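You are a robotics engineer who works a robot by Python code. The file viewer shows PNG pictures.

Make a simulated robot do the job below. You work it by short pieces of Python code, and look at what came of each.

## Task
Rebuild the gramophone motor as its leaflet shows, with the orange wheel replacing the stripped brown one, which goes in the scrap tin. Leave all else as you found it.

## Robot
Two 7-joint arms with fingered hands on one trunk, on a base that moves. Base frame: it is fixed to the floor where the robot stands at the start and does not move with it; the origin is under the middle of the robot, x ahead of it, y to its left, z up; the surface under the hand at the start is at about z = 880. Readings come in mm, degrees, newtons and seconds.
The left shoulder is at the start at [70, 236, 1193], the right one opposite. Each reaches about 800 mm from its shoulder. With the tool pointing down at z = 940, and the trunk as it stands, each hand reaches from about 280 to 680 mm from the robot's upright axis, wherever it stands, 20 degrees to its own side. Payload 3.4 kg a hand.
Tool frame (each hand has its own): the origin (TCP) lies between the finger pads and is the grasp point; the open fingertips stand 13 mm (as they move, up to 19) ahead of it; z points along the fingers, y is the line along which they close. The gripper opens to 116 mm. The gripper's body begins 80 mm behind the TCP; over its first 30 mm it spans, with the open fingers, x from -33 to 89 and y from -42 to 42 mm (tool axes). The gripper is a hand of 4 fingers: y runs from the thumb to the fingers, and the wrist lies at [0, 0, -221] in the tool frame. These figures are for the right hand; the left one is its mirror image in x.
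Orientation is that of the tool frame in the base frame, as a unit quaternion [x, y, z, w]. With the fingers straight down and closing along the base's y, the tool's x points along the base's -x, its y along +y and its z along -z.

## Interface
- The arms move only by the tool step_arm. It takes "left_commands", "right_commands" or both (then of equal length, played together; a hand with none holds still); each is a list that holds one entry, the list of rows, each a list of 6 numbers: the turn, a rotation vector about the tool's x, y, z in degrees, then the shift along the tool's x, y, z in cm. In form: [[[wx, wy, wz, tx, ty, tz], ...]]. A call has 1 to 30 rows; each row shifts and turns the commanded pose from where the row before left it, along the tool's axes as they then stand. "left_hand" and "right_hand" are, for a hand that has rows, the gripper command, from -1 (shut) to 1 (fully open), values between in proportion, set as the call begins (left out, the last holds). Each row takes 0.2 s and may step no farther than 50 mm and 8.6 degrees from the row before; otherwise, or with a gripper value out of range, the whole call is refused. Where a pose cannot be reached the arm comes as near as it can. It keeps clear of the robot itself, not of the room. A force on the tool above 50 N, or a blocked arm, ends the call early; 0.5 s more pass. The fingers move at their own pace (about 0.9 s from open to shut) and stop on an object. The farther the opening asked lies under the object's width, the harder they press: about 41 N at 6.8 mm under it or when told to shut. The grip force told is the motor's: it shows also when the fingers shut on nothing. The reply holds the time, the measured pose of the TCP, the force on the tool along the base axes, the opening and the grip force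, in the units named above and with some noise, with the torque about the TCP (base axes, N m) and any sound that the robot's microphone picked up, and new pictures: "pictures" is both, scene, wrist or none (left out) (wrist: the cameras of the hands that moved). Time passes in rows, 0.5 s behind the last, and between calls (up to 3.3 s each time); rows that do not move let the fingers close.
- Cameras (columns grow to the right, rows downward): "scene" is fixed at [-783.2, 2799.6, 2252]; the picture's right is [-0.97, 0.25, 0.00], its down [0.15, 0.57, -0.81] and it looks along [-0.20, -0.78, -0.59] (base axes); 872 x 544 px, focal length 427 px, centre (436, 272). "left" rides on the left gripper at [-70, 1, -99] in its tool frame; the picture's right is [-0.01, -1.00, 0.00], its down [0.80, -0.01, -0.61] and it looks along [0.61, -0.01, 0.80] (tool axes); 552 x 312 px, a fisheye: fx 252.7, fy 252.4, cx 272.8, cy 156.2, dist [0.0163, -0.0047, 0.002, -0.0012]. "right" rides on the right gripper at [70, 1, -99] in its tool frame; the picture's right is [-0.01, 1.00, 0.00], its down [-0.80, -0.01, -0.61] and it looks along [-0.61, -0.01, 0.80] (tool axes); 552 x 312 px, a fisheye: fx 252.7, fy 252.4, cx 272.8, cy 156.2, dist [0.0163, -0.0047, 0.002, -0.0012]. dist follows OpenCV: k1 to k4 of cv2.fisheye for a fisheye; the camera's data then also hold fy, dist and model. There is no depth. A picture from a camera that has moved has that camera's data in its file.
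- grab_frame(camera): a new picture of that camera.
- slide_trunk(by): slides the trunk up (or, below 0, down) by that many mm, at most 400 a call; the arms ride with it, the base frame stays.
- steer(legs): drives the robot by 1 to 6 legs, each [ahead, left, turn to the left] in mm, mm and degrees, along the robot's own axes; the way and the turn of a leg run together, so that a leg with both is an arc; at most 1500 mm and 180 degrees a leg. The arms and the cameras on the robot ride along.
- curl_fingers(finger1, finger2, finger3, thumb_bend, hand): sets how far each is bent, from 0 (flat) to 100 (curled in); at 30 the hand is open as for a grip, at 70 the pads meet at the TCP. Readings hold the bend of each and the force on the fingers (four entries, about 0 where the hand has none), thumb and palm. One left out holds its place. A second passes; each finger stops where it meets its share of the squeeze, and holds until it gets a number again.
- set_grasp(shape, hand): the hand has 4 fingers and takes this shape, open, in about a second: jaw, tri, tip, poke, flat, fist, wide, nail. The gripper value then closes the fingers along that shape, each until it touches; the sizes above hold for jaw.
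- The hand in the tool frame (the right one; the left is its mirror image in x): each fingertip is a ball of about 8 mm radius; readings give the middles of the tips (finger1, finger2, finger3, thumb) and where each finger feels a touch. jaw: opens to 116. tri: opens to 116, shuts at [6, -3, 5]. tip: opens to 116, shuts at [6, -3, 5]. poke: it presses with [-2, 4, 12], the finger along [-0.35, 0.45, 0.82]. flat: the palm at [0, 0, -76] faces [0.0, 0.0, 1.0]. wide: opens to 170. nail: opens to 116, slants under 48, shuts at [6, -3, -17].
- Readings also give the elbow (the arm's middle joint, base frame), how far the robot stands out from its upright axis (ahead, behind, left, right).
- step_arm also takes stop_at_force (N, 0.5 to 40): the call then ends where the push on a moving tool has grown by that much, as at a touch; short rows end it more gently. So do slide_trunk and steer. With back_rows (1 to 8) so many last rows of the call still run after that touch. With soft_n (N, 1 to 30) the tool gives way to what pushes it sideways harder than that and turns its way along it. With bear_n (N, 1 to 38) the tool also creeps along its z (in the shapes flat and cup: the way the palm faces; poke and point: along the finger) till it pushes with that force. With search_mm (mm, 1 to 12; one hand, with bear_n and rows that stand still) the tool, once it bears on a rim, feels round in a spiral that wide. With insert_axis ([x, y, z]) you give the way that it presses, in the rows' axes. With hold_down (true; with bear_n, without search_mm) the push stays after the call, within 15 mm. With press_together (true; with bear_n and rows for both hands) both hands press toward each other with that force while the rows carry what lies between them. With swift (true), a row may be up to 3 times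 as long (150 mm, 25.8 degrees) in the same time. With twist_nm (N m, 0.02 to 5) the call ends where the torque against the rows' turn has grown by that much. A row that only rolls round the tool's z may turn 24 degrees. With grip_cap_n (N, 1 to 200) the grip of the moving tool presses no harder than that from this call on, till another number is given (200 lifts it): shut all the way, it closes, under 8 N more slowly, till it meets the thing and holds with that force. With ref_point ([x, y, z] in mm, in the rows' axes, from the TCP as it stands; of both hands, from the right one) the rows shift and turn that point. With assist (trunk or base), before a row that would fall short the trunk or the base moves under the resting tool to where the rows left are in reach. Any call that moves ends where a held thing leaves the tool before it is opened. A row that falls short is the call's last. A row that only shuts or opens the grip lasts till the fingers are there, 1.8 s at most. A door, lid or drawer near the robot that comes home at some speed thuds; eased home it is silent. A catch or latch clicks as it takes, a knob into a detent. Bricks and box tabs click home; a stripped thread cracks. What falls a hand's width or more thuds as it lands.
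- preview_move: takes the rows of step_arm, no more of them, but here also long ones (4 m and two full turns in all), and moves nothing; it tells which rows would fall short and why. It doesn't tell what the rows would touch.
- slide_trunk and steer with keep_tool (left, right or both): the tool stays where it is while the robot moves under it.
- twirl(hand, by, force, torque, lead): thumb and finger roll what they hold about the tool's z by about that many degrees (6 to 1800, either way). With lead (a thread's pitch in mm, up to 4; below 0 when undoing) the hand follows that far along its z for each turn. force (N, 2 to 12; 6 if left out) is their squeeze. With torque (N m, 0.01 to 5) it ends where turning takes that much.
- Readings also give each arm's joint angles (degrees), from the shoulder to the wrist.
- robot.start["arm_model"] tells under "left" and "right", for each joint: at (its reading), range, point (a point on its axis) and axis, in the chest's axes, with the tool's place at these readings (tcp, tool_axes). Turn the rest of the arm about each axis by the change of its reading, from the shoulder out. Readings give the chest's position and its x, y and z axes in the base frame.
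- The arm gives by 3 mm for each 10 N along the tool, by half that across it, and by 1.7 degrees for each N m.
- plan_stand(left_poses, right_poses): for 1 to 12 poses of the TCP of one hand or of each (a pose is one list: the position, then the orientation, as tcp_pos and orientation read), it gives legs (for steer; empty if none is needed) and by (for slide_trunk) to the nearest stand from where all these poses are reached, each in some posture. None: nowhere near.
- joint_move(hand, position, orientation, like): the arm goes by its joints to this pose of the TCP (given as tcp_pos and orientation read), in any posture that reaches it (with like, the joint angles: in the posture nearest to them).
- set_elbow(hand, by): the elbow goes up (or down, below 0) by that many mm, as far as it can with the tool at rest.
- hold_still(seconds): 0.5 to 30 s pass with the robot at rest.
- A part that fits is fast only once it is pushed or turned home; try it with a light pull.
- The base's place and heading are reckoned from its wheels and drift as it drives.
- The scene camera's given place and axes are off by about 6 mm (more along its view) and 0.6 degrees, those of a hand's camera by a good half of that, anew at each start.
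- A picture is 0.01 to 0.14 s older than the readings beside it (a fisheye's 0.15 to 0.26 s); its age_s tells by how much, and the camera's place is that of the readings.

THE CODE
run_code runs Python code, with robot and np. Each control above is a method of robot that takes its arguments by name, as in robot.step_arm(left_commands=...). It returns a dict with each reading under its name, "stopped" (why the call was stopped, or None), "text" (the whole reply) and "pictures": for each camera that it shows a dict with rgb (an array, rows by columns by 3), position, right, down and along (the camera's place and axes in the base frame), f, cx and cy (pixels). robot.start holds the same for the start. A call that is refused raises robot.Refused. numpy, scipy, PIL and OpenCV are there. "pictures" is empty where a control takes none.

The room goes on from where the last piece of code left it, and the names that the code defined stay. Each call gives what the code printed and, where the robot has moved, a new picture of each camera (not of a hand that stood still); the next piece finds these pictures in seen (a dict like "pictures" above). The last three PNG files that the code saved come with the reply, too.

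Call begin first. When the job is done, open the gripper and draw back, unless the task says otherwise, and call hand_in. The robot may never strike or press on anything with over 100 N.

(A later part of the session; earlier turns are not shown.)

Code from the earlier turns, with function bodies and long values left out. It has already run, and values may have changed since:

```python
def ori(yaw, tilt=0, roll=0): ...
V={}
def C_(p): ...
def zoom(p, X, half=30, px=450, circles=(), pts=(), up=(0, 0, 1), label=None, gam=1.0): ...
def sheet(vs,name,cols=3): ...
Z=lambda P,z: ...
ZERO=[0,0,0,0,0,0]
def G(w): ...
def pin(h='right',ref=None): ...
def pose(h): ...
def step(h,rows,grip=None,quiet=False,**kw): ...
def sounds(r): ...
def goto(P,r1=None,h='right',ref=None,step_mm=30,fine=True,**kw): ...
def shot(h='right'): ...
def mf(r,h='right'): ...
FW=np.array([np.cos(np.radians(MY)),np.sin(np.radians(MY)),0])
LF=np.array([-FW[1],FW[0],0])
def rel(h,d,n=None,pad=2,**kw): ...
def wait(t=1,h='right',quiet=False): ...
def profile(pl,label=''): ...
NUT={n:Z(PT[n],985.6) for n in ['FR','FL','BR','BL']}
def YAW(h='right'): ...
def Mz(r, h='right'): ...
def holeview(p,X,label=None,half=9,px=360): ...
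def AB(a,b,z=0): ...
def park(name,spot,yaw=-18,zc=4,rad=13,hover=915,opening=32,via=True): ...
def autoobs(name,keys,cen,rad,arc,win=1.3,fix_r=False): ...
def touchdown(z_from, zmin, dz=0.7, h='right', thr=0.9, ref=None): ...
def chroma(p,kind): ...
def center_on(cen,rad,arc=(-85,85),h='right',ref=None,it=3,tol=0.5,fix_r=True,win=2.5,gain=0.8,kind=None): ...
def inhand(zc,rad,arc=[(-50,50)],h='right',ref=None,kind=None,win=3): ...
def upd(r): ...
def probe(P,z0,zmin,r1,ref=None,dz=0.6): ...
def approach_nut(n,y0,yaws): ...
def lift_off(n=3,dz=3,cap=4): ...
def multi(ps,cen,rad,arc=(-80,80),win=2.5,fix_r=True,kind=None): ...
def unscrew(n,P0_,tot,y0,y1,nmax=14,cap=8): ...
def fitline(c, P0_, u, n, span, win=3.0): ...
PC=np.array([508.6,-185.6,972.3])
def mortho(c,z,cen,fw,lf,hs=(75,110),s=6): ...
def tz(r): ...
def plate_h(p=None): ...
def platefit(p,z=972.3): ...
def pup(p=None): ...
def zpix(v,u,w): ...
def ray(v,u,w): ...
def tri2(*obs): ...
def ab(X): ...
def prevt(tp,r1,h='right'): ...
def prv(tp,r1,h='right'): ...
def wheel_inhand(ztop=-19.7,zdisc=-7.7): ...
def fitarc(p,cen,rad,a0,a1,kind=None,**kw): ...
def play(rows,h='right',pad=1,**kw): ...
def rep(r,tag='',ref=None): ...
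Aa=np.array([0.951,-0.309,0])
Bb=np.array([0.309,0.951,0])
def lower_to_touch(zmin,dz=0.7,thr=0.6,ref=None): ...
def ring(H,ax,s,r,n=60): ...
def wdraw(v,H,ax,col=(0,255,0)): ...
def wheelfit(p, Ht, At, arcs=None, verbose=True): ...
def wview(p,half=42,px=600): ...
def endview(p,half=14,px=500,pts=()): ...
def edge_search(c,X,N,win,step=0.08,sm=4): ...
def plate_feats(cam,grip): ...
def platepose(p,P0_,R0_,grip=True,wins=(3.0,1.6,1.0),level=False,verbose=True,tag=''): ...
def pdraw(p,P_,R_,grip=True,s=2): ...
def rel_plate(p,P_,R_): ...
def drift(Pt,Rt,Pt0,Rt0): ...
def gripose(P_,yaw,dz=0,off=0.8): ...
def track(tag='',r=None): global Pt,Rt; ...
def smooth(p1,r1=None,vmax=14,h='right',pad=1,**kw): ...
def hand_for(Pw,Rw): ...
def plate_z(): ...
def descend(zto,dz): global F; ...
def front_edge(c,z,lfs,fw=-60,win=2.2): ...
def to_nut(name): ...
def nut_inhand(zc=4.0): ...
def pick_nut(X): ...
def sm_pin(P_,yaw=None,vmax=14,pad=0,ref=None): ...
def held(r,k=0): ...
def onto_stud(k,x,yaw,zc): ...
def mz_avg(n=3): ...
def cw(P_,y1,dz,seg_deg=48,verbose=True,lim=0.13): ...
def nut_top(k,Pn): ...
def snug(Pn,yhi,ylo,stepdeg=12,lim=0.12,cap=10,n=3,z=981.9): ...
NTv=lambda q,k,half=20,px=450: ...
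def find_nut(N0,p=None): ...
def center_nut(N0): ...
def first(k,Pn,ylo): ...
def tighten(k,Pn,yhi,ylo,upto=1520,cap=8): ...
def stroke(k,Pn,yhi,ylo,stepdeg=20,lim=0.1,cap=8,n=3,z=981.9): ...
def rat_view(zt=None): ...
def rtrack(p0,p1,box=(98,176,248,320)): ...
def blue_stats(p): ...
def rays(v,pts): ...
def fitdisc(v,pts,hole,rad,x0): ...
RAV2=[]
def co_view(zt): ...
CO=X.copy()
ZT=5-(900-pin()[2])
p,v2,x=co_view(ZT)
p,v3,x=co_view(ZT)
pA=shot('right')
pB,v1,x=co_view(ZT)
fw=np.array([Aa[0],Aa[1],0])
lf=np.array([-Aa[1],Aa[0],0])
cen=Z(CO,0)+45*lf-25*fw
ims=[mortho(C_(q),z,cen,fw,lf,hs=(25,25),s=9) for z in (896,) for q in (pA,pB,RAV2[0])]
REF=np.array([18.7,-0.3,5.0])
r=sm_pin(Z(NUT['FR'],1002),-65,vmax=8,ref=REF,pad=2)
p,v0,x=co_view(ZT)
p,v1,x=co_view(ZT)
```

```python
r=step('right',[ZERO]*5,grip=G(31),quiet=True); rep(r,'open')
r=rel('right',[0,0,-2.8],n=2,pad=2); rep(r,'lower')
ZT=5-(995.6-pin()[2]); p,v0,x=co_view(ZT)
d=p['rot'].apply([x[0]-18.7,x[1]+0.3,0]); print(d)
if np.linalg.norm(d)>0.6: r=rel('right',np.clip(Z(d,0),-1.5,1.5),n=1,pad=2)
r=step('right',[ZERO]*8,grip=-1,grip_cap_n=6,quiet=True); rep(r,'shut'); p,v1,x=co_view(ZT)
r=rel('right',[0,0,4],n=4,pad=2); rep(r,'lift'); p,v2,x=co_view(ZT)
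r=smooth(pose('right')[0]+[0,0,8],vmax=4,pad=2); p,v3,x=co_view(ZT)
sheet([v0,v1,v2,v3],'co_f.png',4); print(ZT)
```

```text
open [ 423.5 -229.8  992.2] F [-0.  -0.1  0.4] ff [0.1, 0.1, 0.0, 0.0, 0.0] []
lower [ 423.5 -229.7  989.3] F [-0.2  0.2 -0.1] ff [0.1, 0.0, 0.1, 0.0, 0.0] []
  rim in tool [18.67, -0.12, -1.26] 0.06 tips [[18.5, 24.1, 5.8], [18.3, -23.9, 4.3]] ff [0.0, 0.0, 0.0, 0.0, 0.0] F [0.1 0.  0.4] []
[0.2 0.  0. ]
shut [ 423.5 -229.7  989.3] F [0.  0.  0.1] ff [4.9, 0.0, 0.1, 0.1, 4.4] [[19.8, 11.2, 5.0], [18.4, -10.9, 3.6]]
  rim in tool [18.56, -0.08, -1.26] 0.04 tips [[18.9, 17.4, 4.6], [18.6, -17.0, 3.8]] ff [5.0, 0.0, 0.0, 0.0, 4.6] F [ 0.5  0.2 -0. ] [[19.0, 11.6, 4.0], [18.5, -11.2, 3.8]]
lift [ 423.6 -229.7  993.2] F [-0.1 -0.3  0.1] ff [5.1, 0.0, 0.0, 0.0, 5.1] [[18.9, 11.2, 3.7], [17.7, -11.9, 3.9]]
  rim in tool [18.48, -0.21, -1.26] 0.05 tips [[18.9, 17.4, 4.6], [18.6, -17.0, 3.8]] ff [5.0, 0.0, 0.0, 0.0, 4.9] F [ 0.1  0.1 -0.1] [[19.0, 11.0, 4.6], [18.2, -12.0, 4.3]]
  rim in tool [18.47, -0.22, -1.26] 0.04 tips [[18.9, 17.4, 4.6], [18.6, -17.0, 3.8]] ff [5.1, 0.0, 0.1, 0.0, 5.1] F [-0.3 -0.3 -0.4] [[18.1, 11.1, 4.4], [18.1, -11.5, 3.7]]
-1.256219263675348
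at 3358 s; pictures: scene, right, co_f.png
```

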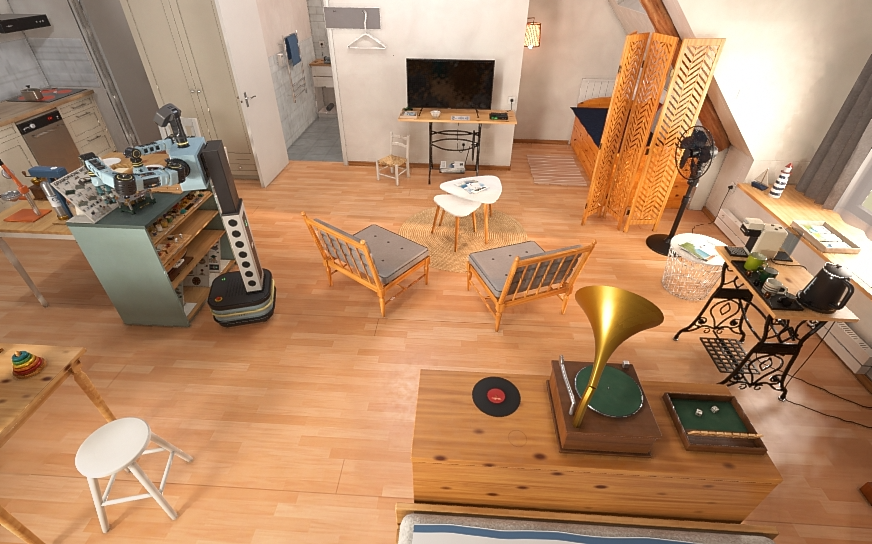

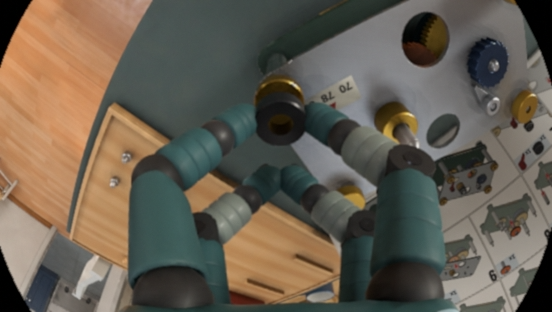

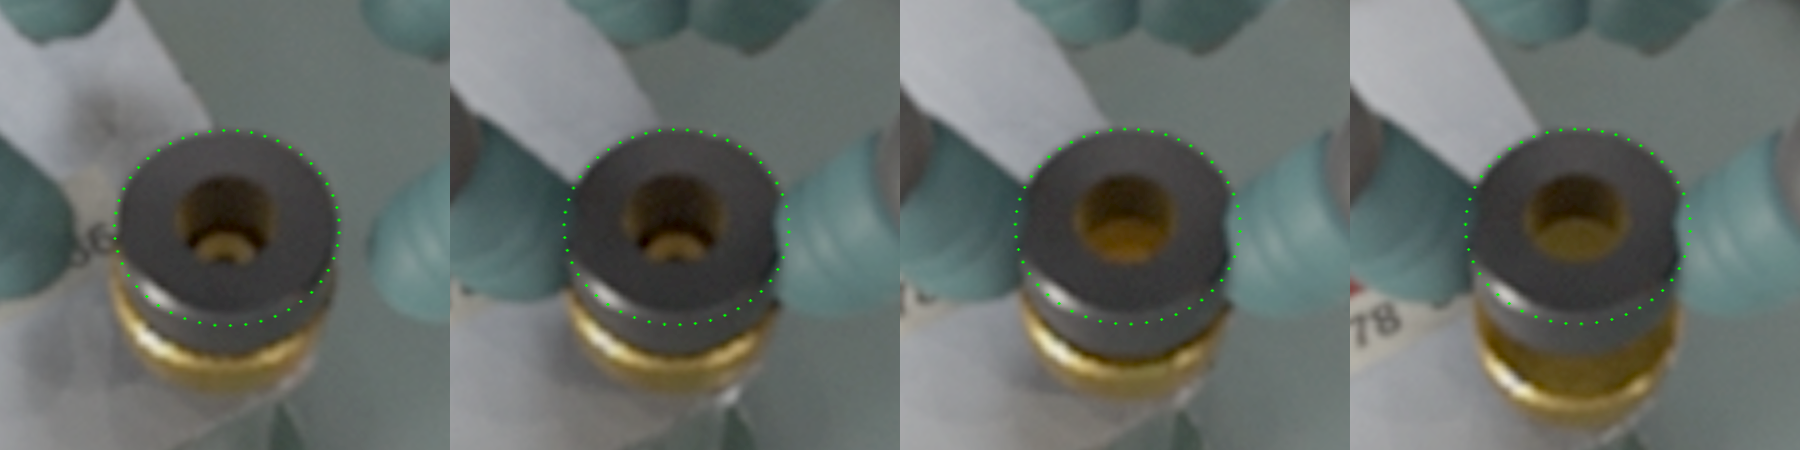

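```python
REF=np.array([18.6,-0.2,5.0]); SP=np.array([494.5,-213.2,1007.])
r=sm_pin(Z(NUT['FR'],1030),-40,vmax=10,ref=REF); held(r)
r=sm_pin(Z(SP,1030),60,vmax=10,ref=REF,pad=2); held(r); p,v0,x=co_view(ZT); c=C_(p)
v1=zoom(c,Z(SP,995),24,450,circles=[(Z(SP,988),12)],gam=0.8)
r=sm_pin(Z(SP,1015),60,vmax=5,ref=REF,pad=2); held(r); F=mf(r); p,v2,x=co_view(ZT)
while pin('right',REF)[2]>1001:
    lat=np.where(np.abs(F[:2])>0.7,F[:2]*0.25,0)
    r=rel('right',[lat[0],lat[1],-1.0],n=1,pad=2); F=mf(r); print('  ',pin('right',REF),F,r['right_finger forces'][:5]); held(r)
    if F[2]>0.8 or r['stopped']: break
p,v3,x=co_view(ZT); sheet([v0,v1,v2,v3],'co_g.png',4)
```

```text
rim in tool [18.52, -0.19, -1.26] 0.04 tips [[18.9, 17.4, 4.6], [18.6, -17.0, 3.8]] ff [4.9, 0.0, 0.1, 0.0, 5.0] F [ 0.3 -0.2 -0.4] [[19.1, 10.4, 4.2], [18.6, -11.4, 4.1]]
  rim in tool [18.57, -0.75, -1.26] 0.03 tips [[19.1, 15.9, 4.4], [18.0, -16.8, 3.8]] ff [5.1, 0.0, 0.1, 0.1, 5.1] F [ 0.1 -0.1 -0.3] [[18.3, 10.5, 4.6], [18.1, -11.8, 4.6]]
   [ 494.2 -213.  1014. ] [ 0.3 -0.1 -0.4] [5.1, 0.0, 0.0, 0.1, 5.2]
   [ 494.2 -213.1 1013. ] [ 0.1 -0.5  0.2] [4.9, 0.0, 0.1, 0.0, 5.0]
   [ 494.2 -213.2 1012. ] [-0.2 -0.1 -0.3] [5.0, 0.0, 0.0, 0.0, 4.9]
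   [ 494.3 -213.1 1010.8] [-0.1 -0.2 -0.4] [5.1, 0.1, 0.1, 0.0, 5.0]
   [ 494.2 -213.1 1009.8] [-0.2 -0.4 -0.1] [4.9, 0.0, 0.0, 0.1, 5.0]
   [ 494.2 -213.1 1008.8] [-0.2  0.2 -0.1] [5.0, 0.0, 0.0, 0.0, 5.0]
   [ 494.3 -213.1 1007.9] [ 0.  -0.1 -0.5] [5.0, 0.1, 0.0, 0.0, 5.1]
   [ 494.2 -213.1 1006.8] [-0.1 -0.1  0.1] [5.1, 0.0, 0.0, 0.1, 5.0]
   [ 494.2 -213.2 1005.8] [-0.2  0.4 -0.2] [5.0, 0.0, 0.0, 0.0, 5.0]
   [ 494.  -213.4 1004.8] [ 0.1 -0.3 -0.3] [5.2, 0.0, 0.1, 0.1, 5.1]
   [ 493.9 -213.4 1003.8] [-0.2 -0.2 -0. ] [5.2, 0.0, 0.1, 0.0, 5.2]
   [ 494.  -213.3 1002.9] [ 0.3 -0.  -0.1] [5.2, 0.0, 0.0, 0.0, 5.2]
   [ 494.1 -213.5 1001.8] [-0.2  0.1 -0.6] [5.2, 0.0, 0.1, 0.0, 5.2]
   [ 494.1 -213.4 1000.6] [-0.  -0.1 -0.7] [5.0, 0.0, 0.2, 0.0, 5.2]
  rim in tool [18.8, 0.35, -1.26] 0.07 tips [[19.1, 17.3, 4.3], [18.8, -16.5, 4.5]] ff [5.1, 0.0, 0.0, 0.1, 5.2] F [ 0.2 -0.  -0.8] [[19.2, 10.9, 3.5], [17.4, -11.4, 4.2]]
at 3379 s; pictures: scene, right, co_g.png
```

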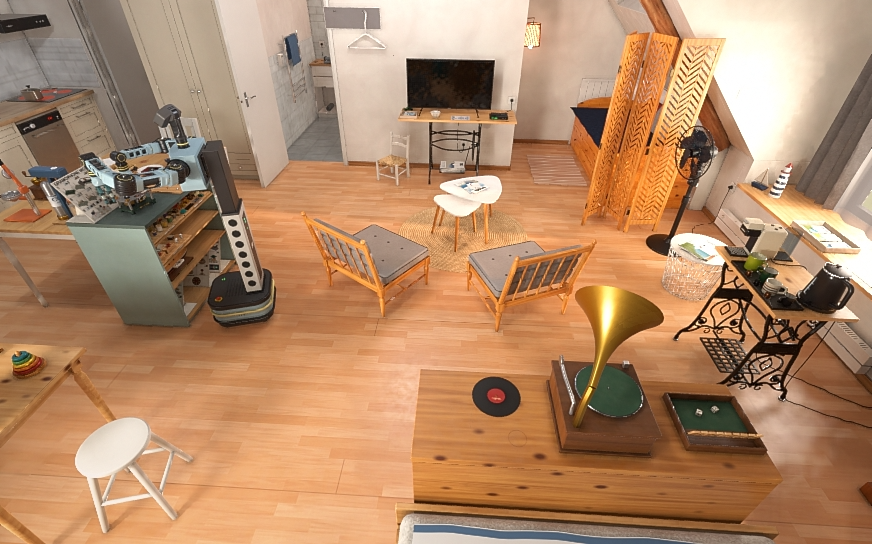

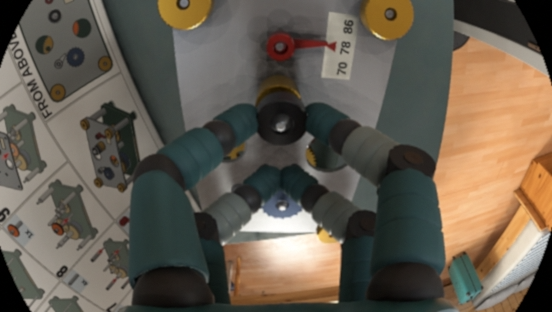

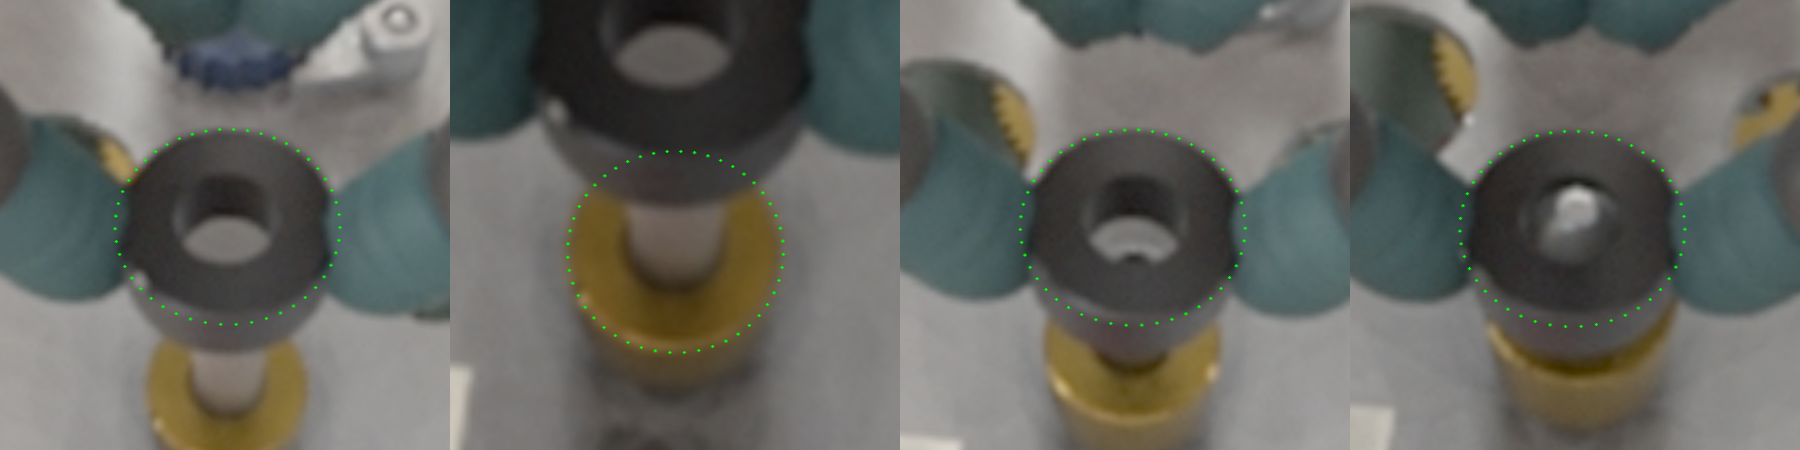

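```python
r=step('right',[ZERO]*3,grip_cap_n=14,quiet=True); F=mf(r)
while pin('right',REF)[2]>988.5:
    lat=np.where(np.abs(F[:2])>0.7,F[:2]*0.2,0)
    r=rel('right',[lat[0],lat[1],-1.0 if pin()[2]>994.5 else -0.6],n=1,pad=2); F=mf(r); print('  ',pin('right',REF),F,r['right_finger forces'][:5]); held(r)
    if 'snap' in r['text'] or F[2]>6.5 or r['stopped']: break
p,v3,x=co_view(ZT); sheet([v3],'co_h.png',1)
```

```text
[ 494.1 -213.3  999.5] [-0.2 -0.3 -0.3] [12.3, 0.1, 0.0, 0.0, 12.3]
   [ 494.2 -213.2  998.5] [-0.1  0.1 -0.4] [12.2, 0.0, 0.1, 0.0, 12.4]
   [ 494.2 -213.2  997.7] [ 0.1  0.1 -0.1] [12.5, 0.0, 0.0, 0.1, 12.5]
   [ 494.3 -213.1  996.7] [0.1 0.4 0.2] [12.8, 0.0, 0.0, 0.0, 12.8]
   [ 494.2 -213.3  995.8] [ 0.   0.  -0.1] [12.7, 0.0, 0.1, 0.1, 12.9]
   [ 494.2 -213.4  994.8] [ 0.4 -0.  -0.1] [12.8, 0.0, 0.0, 0.0, 12.8]
   [ 494.3 -213.3  993.8] [ 0.4 -0.3 -0.3] [12.8, 0.0, 0.1, 0.1, 12.9]
   ! heard: snap
   [ 494.3 -213.3  993.2] [-0.4  0.2  1.9] [0.0, 0.0, 0.0, 0.0, 0.1]
Traceback (most recent call last):
  File "code227", line 5, in <module>
    r=rel('right',[lat[0],lat[1],-1.0 if pin()[2]>994.5 else -0.6],n=1,pad=2); F=mf(r); print('  ',pin('right',REF),F,r['right_finger forces'][:5]); held(r)
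                                                                                                                                                     ~~~~^^^
  File "code168", line 10, in held
    if r['right_finger forces'][k]<1.5: raise RuntimeError('not held')
                                        ^^^^^^^^^^^^^^^^^^^^^^^^^^^^^^
RuntimeError: not held
at 3387 s; pictures: scene, right
```

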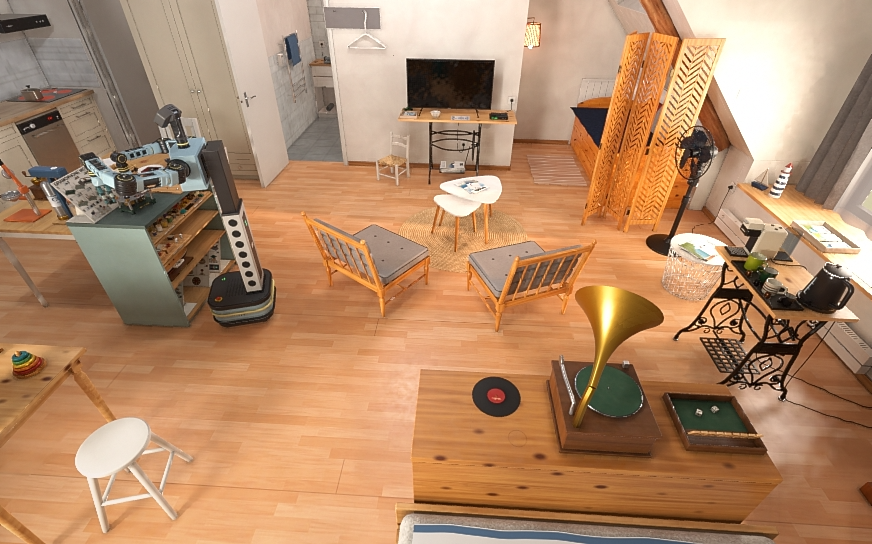

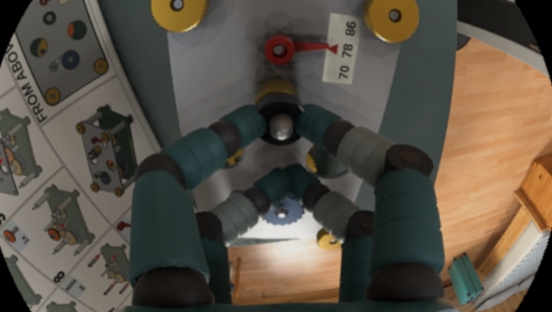

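```python
r=wait(1); print(r['right_grip_width'])
p,v3,x=co_view(ZT); sheet([v3],'co_i.png',1)
```

```text
wait [67.0, 70.0, 75.0, 65.0] [[19.0, 14.5, 2.5], [-20.2, 7.8, 4.8], [-19.0, 0.7, 0.0], [18.1, -12.9, 3.1]] gf 13.9 [10.6, 0.1, 0.0, 0.0, 9.6, 0.0] F [-0.48, 0.25, 4.93] [[19.0, 9.9, 3.1], None, None, [18.3, -11.2, 2.8]]
11.6
  rim in tool [18.84, -0.88, -1.26] 0.1 tips [[18.9, 12.3, 2.3], [18.2, -14.6, 2.1]] ff [10.5, 0.0, 0.1, 0.0, 10.3] F [ 0.6 -0.4  5.6] [[19.3, 10.2, 3.2], [18.0, -13.0, 2.5]]
at 3390 s; pictures: scene, co_i.png
```

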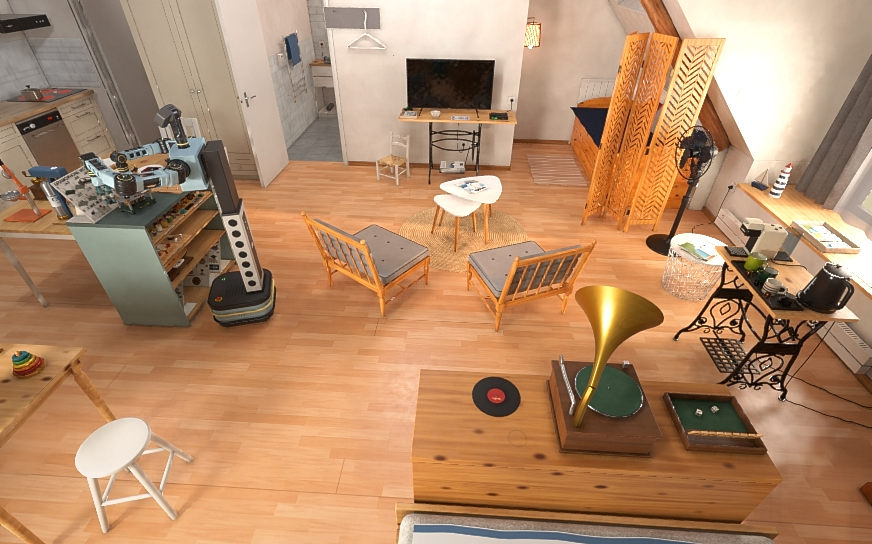

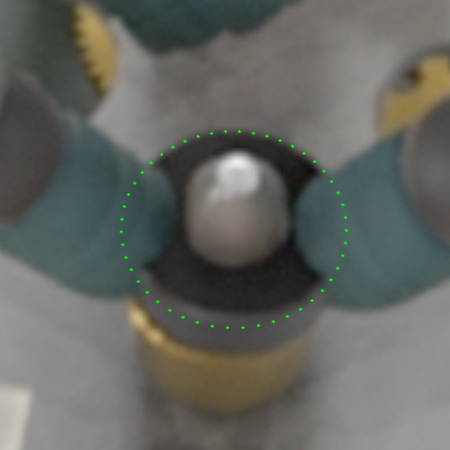

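```python
r=step('right',[ZERO]*6,grip=G(31),grip_cap_n=5,quiet=True); rep(r,'open')
r=goto(Z(SP,993.0),ori(60),ref=REF,pad=2)
p,v0,x=co_view(ZT)
r=step('right',[ZERO]*8,grip=-1,grip_cap_n=5,quiet=True); rep(r,'shut')
for i in range(3):
    r=rel('right',[0,0,0.7],n=1,pad=2); rep(r,' pull')
    if mf(r)[2]<-2.0: break
p,v1,x=co_view(ZT)
r=goto(Z(SP,993.0),ori(60),ref=REF,pad=2); rep(r,'back')
r=step('right',[ZERO]*6,grip=G(34),quiet=True); rep(r,'open')
p,v2,x=co_view(ZT)
sheet([v0,v1,v2],'co_j.png',3)
```

```text
open [ 493.9 -213.5  993.2] F [-0.  -0.1  0.5] ff [0.1, 0.0, 0.0, 0.1, 0.0] []
  rim in tool [17.76, 0.96, -1.26] 0.03 tips [[19.5, 23.1, 4.3], [18.5, -23.4, 4.7]] ff [0.0, 0.1, 0.0, 0.1, 0.0] F [-0.1  0.4 -0.5] []
shut [ 494.1 -213.4  993. ] F [ 0.7 -0.4  5.9] ff [1.7, 0.0, 0.1, 0.0, 2.4] [[19.3, 12.1, 3.5], [17.7, -10.6, 4.1]]
 pull [ 494.3 -213.4  993.9] F [ 0.5 -0.4  5.2] ff [3.3, 0.0, 0.0, 0.0, 3.7] [[18.9, 12.2, 4.1], [18.8, -10.0, 4.7]]
 pull [ 494.3 -213.3  994.8] F [ 0.6 -0.7  3.4] ff [3.8, 0.0, 0.0, 0.0, 4.2] [[18.9, 12.4, 3.9], [18.1, -10.0, 4.3]]
 pull [ 494.4 -213.3  995.5] F [ 0.4 -0.6  2. ] ff [3.6, 0.0, 0.1, 0.0, 4.2] [[19.1, 11.0, 3.9], [18.5, -9.6, 4.7]]
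  rim in tool [19.32, 1.16, -1.26] 0.05 tips [[18.9, 14.5, 3.6], [17.6, -12.7, 4.0]] ff [4.0, 0.0, 0.0, 0.1, 4.0] F [ 0.3 -0.4 -0.2] [[19.1, 11.9, 4.5], [18.5, -10.3, 4.5]]
back [ 494.1 -213.4  993. ] F [ 0.5 -0.2  6.4] ff [2.5, 0.0, 0.1, 0.0, 3.7] [[19.4, 12.3, 4.0], [18.6, -9.9, 4.0]]
open [ 494.1 -213.4  993. ] F [0.2 0.1 1.9] ff [0.0, 0.1, 0.0, 0.0, 0.1] []
  rim in tool [20.24, 1.58, -1.26] 0.22 tips [[18.7, 25.8, 3.7], [17.8, -24.6, 3.9]] ff [0.0, 0.0, 0.0, 0.1, 0.0] F [-0.  -0.2 -0.1] []
at 3402 s; pictures: scene, right, co_j.png
```

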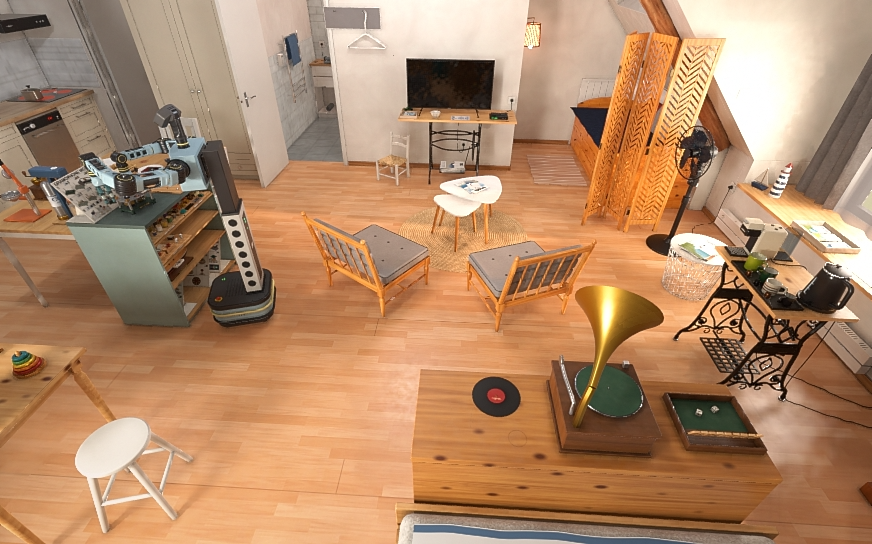

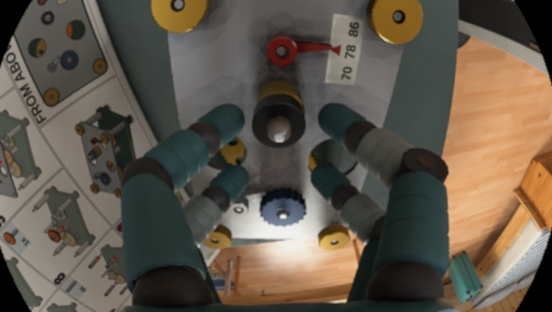

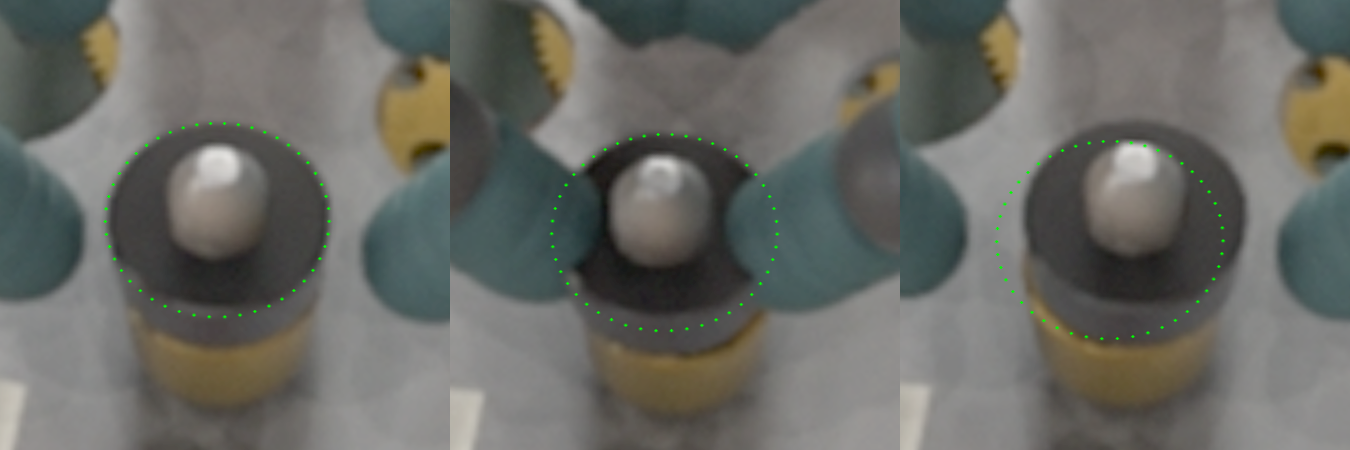

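```python
r=goto(Z(SP,995.0),ori(60),ref=REF,pad=2)
r=step('right',[ZERO]*8,grip=-1,grip_cap_n=5,quiet=True); rep(r,'shut'); print(r['right_fingertips'])
p,v0,x=co_view(ZT+2)
for i in range(6):
    r=rel('right',[0,0,0.7],n=1,pad=3); rep(r,' pull')
    if mf(r)[2]<-1.8: break
p,v1,x=co_view(ZT+2+(pin()[2]-995))
r=step('right',[ZERO]*6,grip=G(34),quiet=True); rep(r,'open')
p,v2,x=co_view(ZT+2+(pin()[2]-995))
sheet([v0,v1,v2],'co_k.png',3)
```

```text
shut [ 494.1 -213.3  994.9] F [-0.1  0.1  0.5] ff [3.1, 0.0, 0.1, 0.0, 2.6] [[19.3, 12.1, 3.9], [18.6, -10.1, 4.5]]
[[18.8, 14.8, 4.2], [-19.0, 3.5, 5.2], [-18.9, -5.0, 4.7], [18.5, -13.8, 4.6]]
  rim in tool [17.82, 0.87, 0.75] 0.04 tips [[18.8, 14.8, 4.2], [18.0, -13.6, 4.2]] ff [2.9, 0.1, 0.0, 0.0, 2.4] F [-0.5  0.5  1.3] [[19.5, 12.4, 4.1], [17.7, -9.0, 3.9]]
 pull [ 494.  -213.4  995.6] F [-0.3  0.1  0. ] ff [3.2, 0.0, 0.0, 0.0, 3.2] [[18.8, 11.2, 4.2], [19.8, -10.9, 4.2]]
 pull [ 493.9 -213.5  996.2] F [ 0.   0.2 -0.1] ff [3.2, 0.1, 0.0, 0.0, 3.2] [[19.3, 10.7, 3.9], [19.4, -10.7, 4.4]]
 pull [ 494.  -213.5  996.7] F [ 0.1  0.2 -0.4] ff [3.1, 0.0, 0.1, 0.1, 3.1] [[19.4, 11.4, 4.0], [19.2, -11.6, 4.1]]
 pull [ 494.  -213.5  997.4] F [ 0.1  0.2 -2.1] ff [3.0, 0.0, 0.0, 0.0, 2.9] [[19.4, 11.3, 4.2], [19.0, -11.2, 3.8]]
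  rim in tool [20.31, 0.67, 3.15] 0.21 tips [[19.2, 14.6, 4.3], [18.0, -13.6, 4.2]] ff [3.2, 0.0, 0.0, 0.0, 2.9] F [ 0.4  0.2 -2.4] [[19.0, 11.1, 3.9], [19.4, -11.2, 3.8]]
open [ 494.  -213.5  997.4] F [-0.1  0.  -0.3] ff [0.0, 0.0, 0.0, 0.0, 0.1] []
  rim in tool [17.9, -0.07, 3.16] 0.07 tips [[18.9, 24.7, 4.5], [19.1, -25.1, 4.0]] ff [0.0, 0.1, 0.0, 0.0, 0.1] F [ 0.   0.1 -0. ] []
at 3413 s; pictures: scene, right, co_k.png
```

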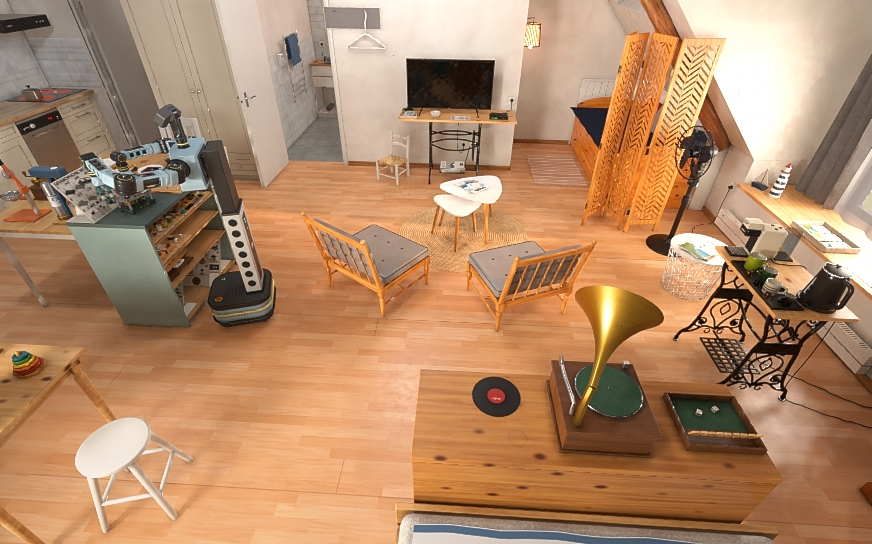

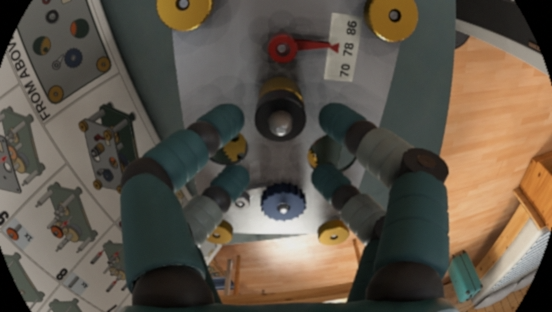

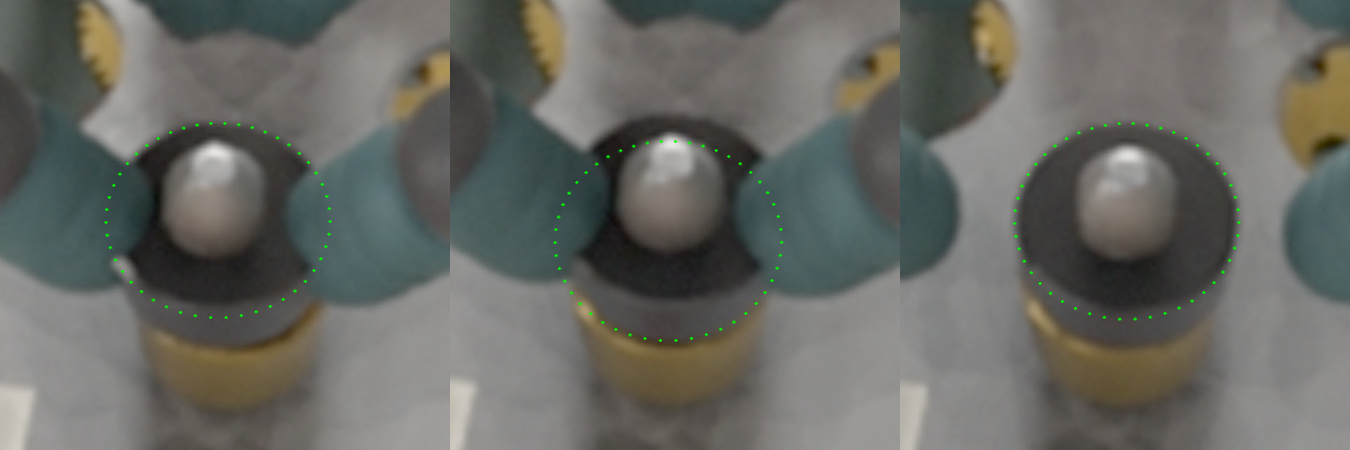

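```python
r=goto(Z(SP,1002),ori(60),ref=REF,pad=1); r=goto(Z(SP,1045),ori(60),ref=REF,step_mm=12,pad=1)
step('right',[ZERO]*5,grip=1,grip_cap_n=200,quiet=True)
FIN={}
sm_pin([480,-168,1075],-32.55,pad=2); FIN['top']=shot('right')
sm_pin([440,-205,1030],-32.55,pad=2); FIN['ptr']=shot('right')
c=C_(FIN['top']); im=mortho(c,978,PC[:2],FW,LF,hs=(75,110),s=5)
c0=C_(V[10]); im0=mortho(c0,978,PC[:2],FW,LF,hs=(75,110),s=5)
sheet([im0,im],'fin_a.png',2)
PH=np.array([479,-239.4,0])-12*FW
sheet([mortho(C_(q),974,PH[:2],FW,LF,hs=(35,30),s=10) for q in (V[10],V['ptr0'],FIN['ptr'])],'fin_b.png',3)
```

```text
at 3425 s; pictures: scene, right, fin_b.png
```

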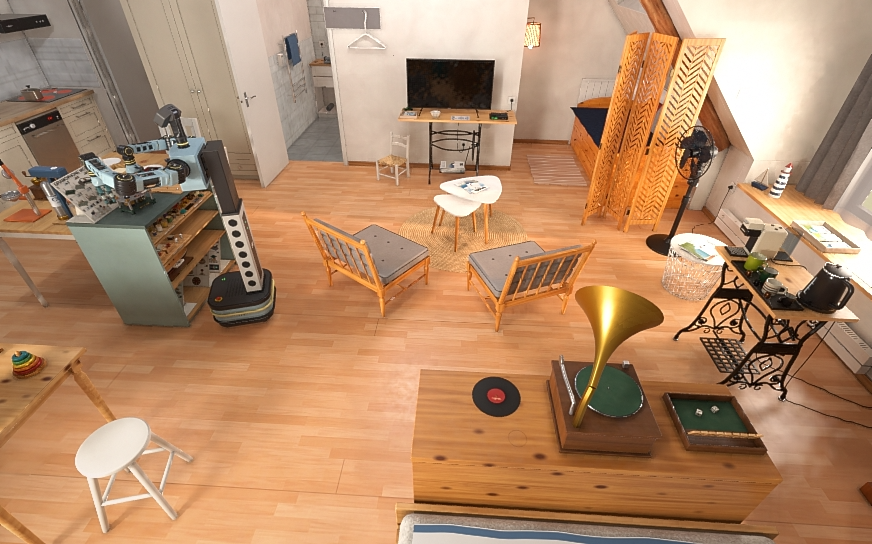

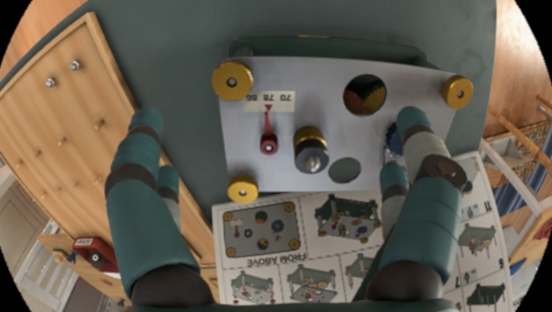

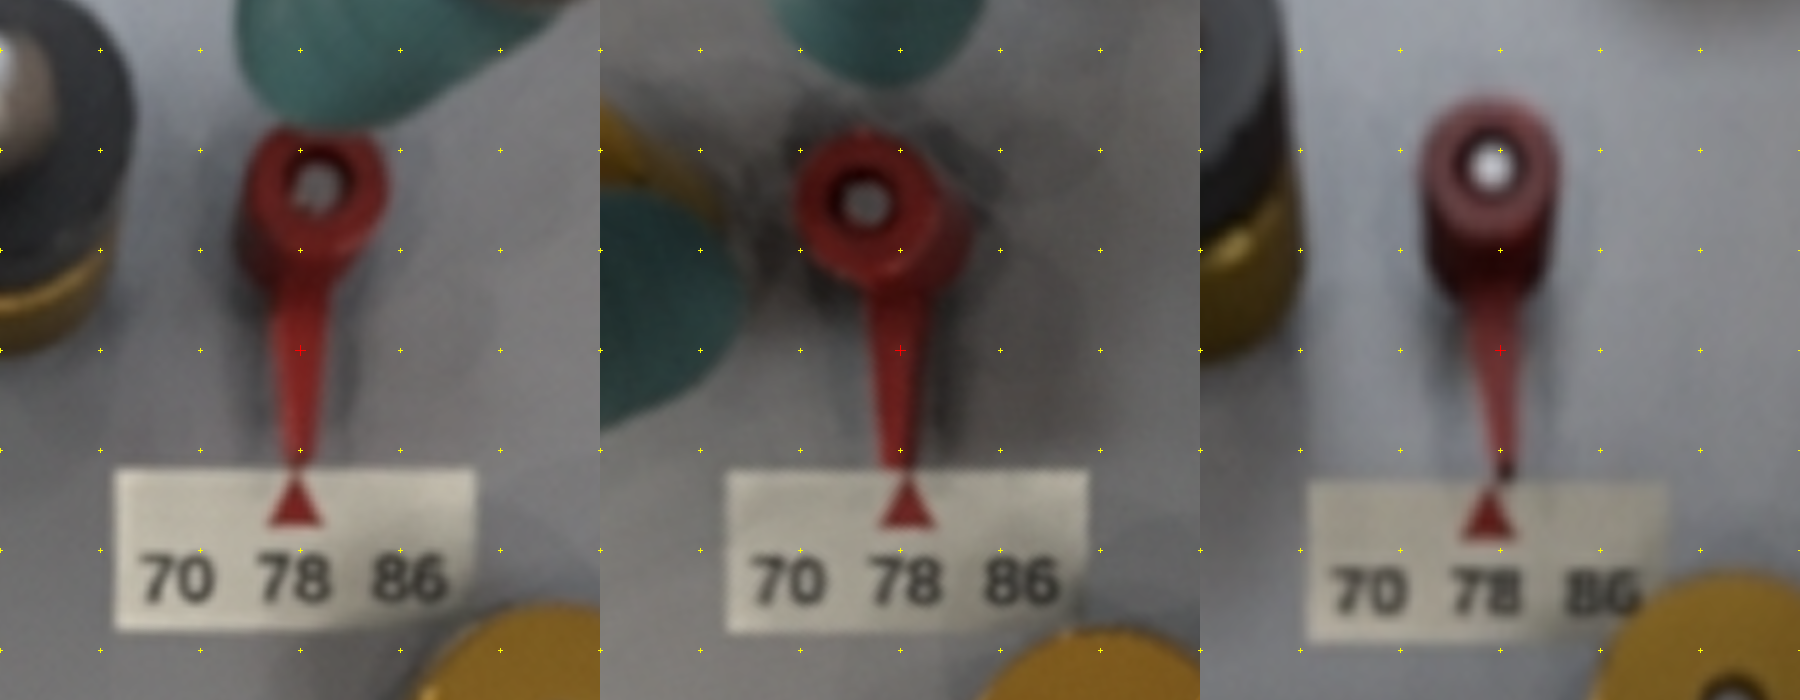

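```python
sm_pin([440,-205,1075],-32.55,pad=1)
r=upd(robot.set_grasp(shape='poke',hand='right')); r=wait(0.5)
print(r['right_fingertips'],r['right_bend'])
p=shot('right'); V['poke0']=p
sheet([mortho(C_(V[q]),974,PH[:2],FW,LF,hs=(35,30),s=7) for q in ('ptr0','ptr1','br-30','pl0','pl10','FLdone')],'fin_c.png',3)
```

```text
wait [73.0, 73.0, 73.0, 25.0] [[18.7, 12.8, -20.2], [-19.2, 12.1, -21.8], [-19.6, -13.3, -21.1], [0.8, 0.7, 5.6]] gf 0.0 [0.0, 0.0, 0.0, 0.0, 0.1, 0.1] F [-0.42, -0.13, -0.23] None
[[18.7, 12.8, -20.2], [-19.2, 12.1, -21.8], [-19.6, -13.3, -21.1], [0.8, 0.7, 5.6]] [73.0, 73.0, 73.0, 25.0]
at 3429 s; pictures: scene, right, fin_c.png
```

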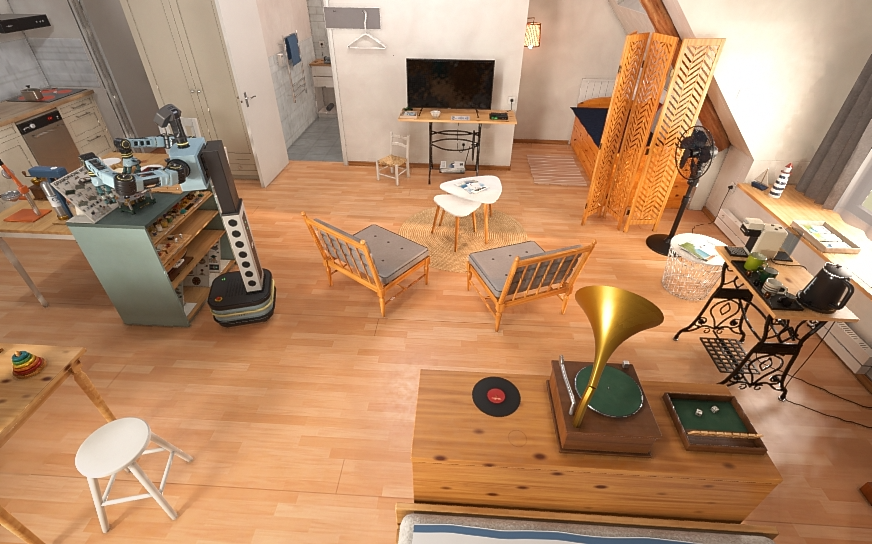

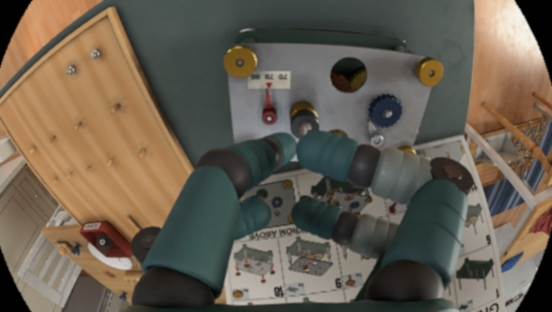

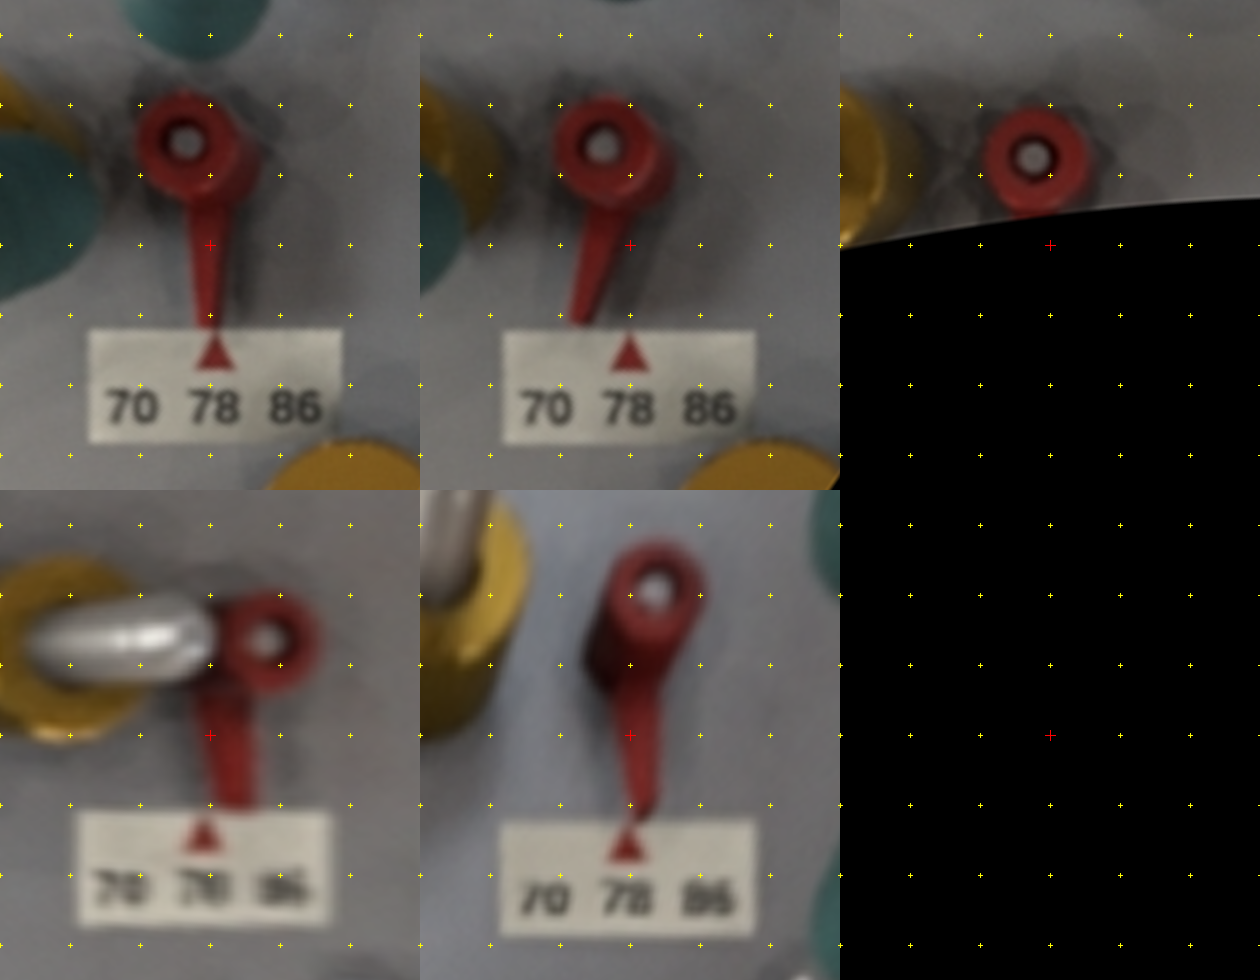

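```python
PK=np.array([0.8,0.7,5.6]); HUB=np.array([479.,-239.4,0])
def ptr_ang(p,za=976.0,show=True):
    c=C_(p); s=10; cen=HUB-15*FW
    imA=mortho(c,za,cen[:2],FW,LF,hs=(25,20),s=s); imB=mortho(c,972.3,cen[:2],FW,LF,hs=(25,20),s=s)
    return np.hstack([imA,imB])
T0=HUB-19*FW-14*LF
sm_pin(Z(T0,1030),-60,ref=PK,pad=1)
r=goto(Z(T0,995),ori(-60),ref=PK,step_mm=8,pad=2); rep(r,'above',PK)
pa=shot('right')
r=goto(Z(T0,985),ori(-60),ref=PK,step_mm=3,pad=2); rep(r,'above',PK)
touchdown(985,978,dz=0.6,thr=0.8,ref=PK)
r=rel('right',[0,0,0.9],n=1,pad=2); rep(r,'ready',PK)
pb=shot('right'); sheet([ptr_ang(pa),ptr_ang(pb)],'ptr_a.png',2)
```

```text
above [ 455.6 -241.   994.9] F [ 0.4 -0.3 -0.5] ff [0.1, 0.1, 0.0, 0.0, 0.1] []
above [ 455.7 -241.   984.9] F [ 0.1  0.1 -0.7] ff [0.1, 0.0, 0.1, 0.1, 0.0] []
  touch at [ 455.8 -240.8  981.9] [-0.5  0.   1.7] [0.0, 0.0, 0.1, 0.0, 0.0, 0.0] None
ready [ 455.8 -240.8  982.6] F [-0.6 -0.1  1.1] ff [0.0, 0.0, 0.0, 0.1, 0.0] []
at 3440 s; pictures: scene, right, ptr_a.png
```

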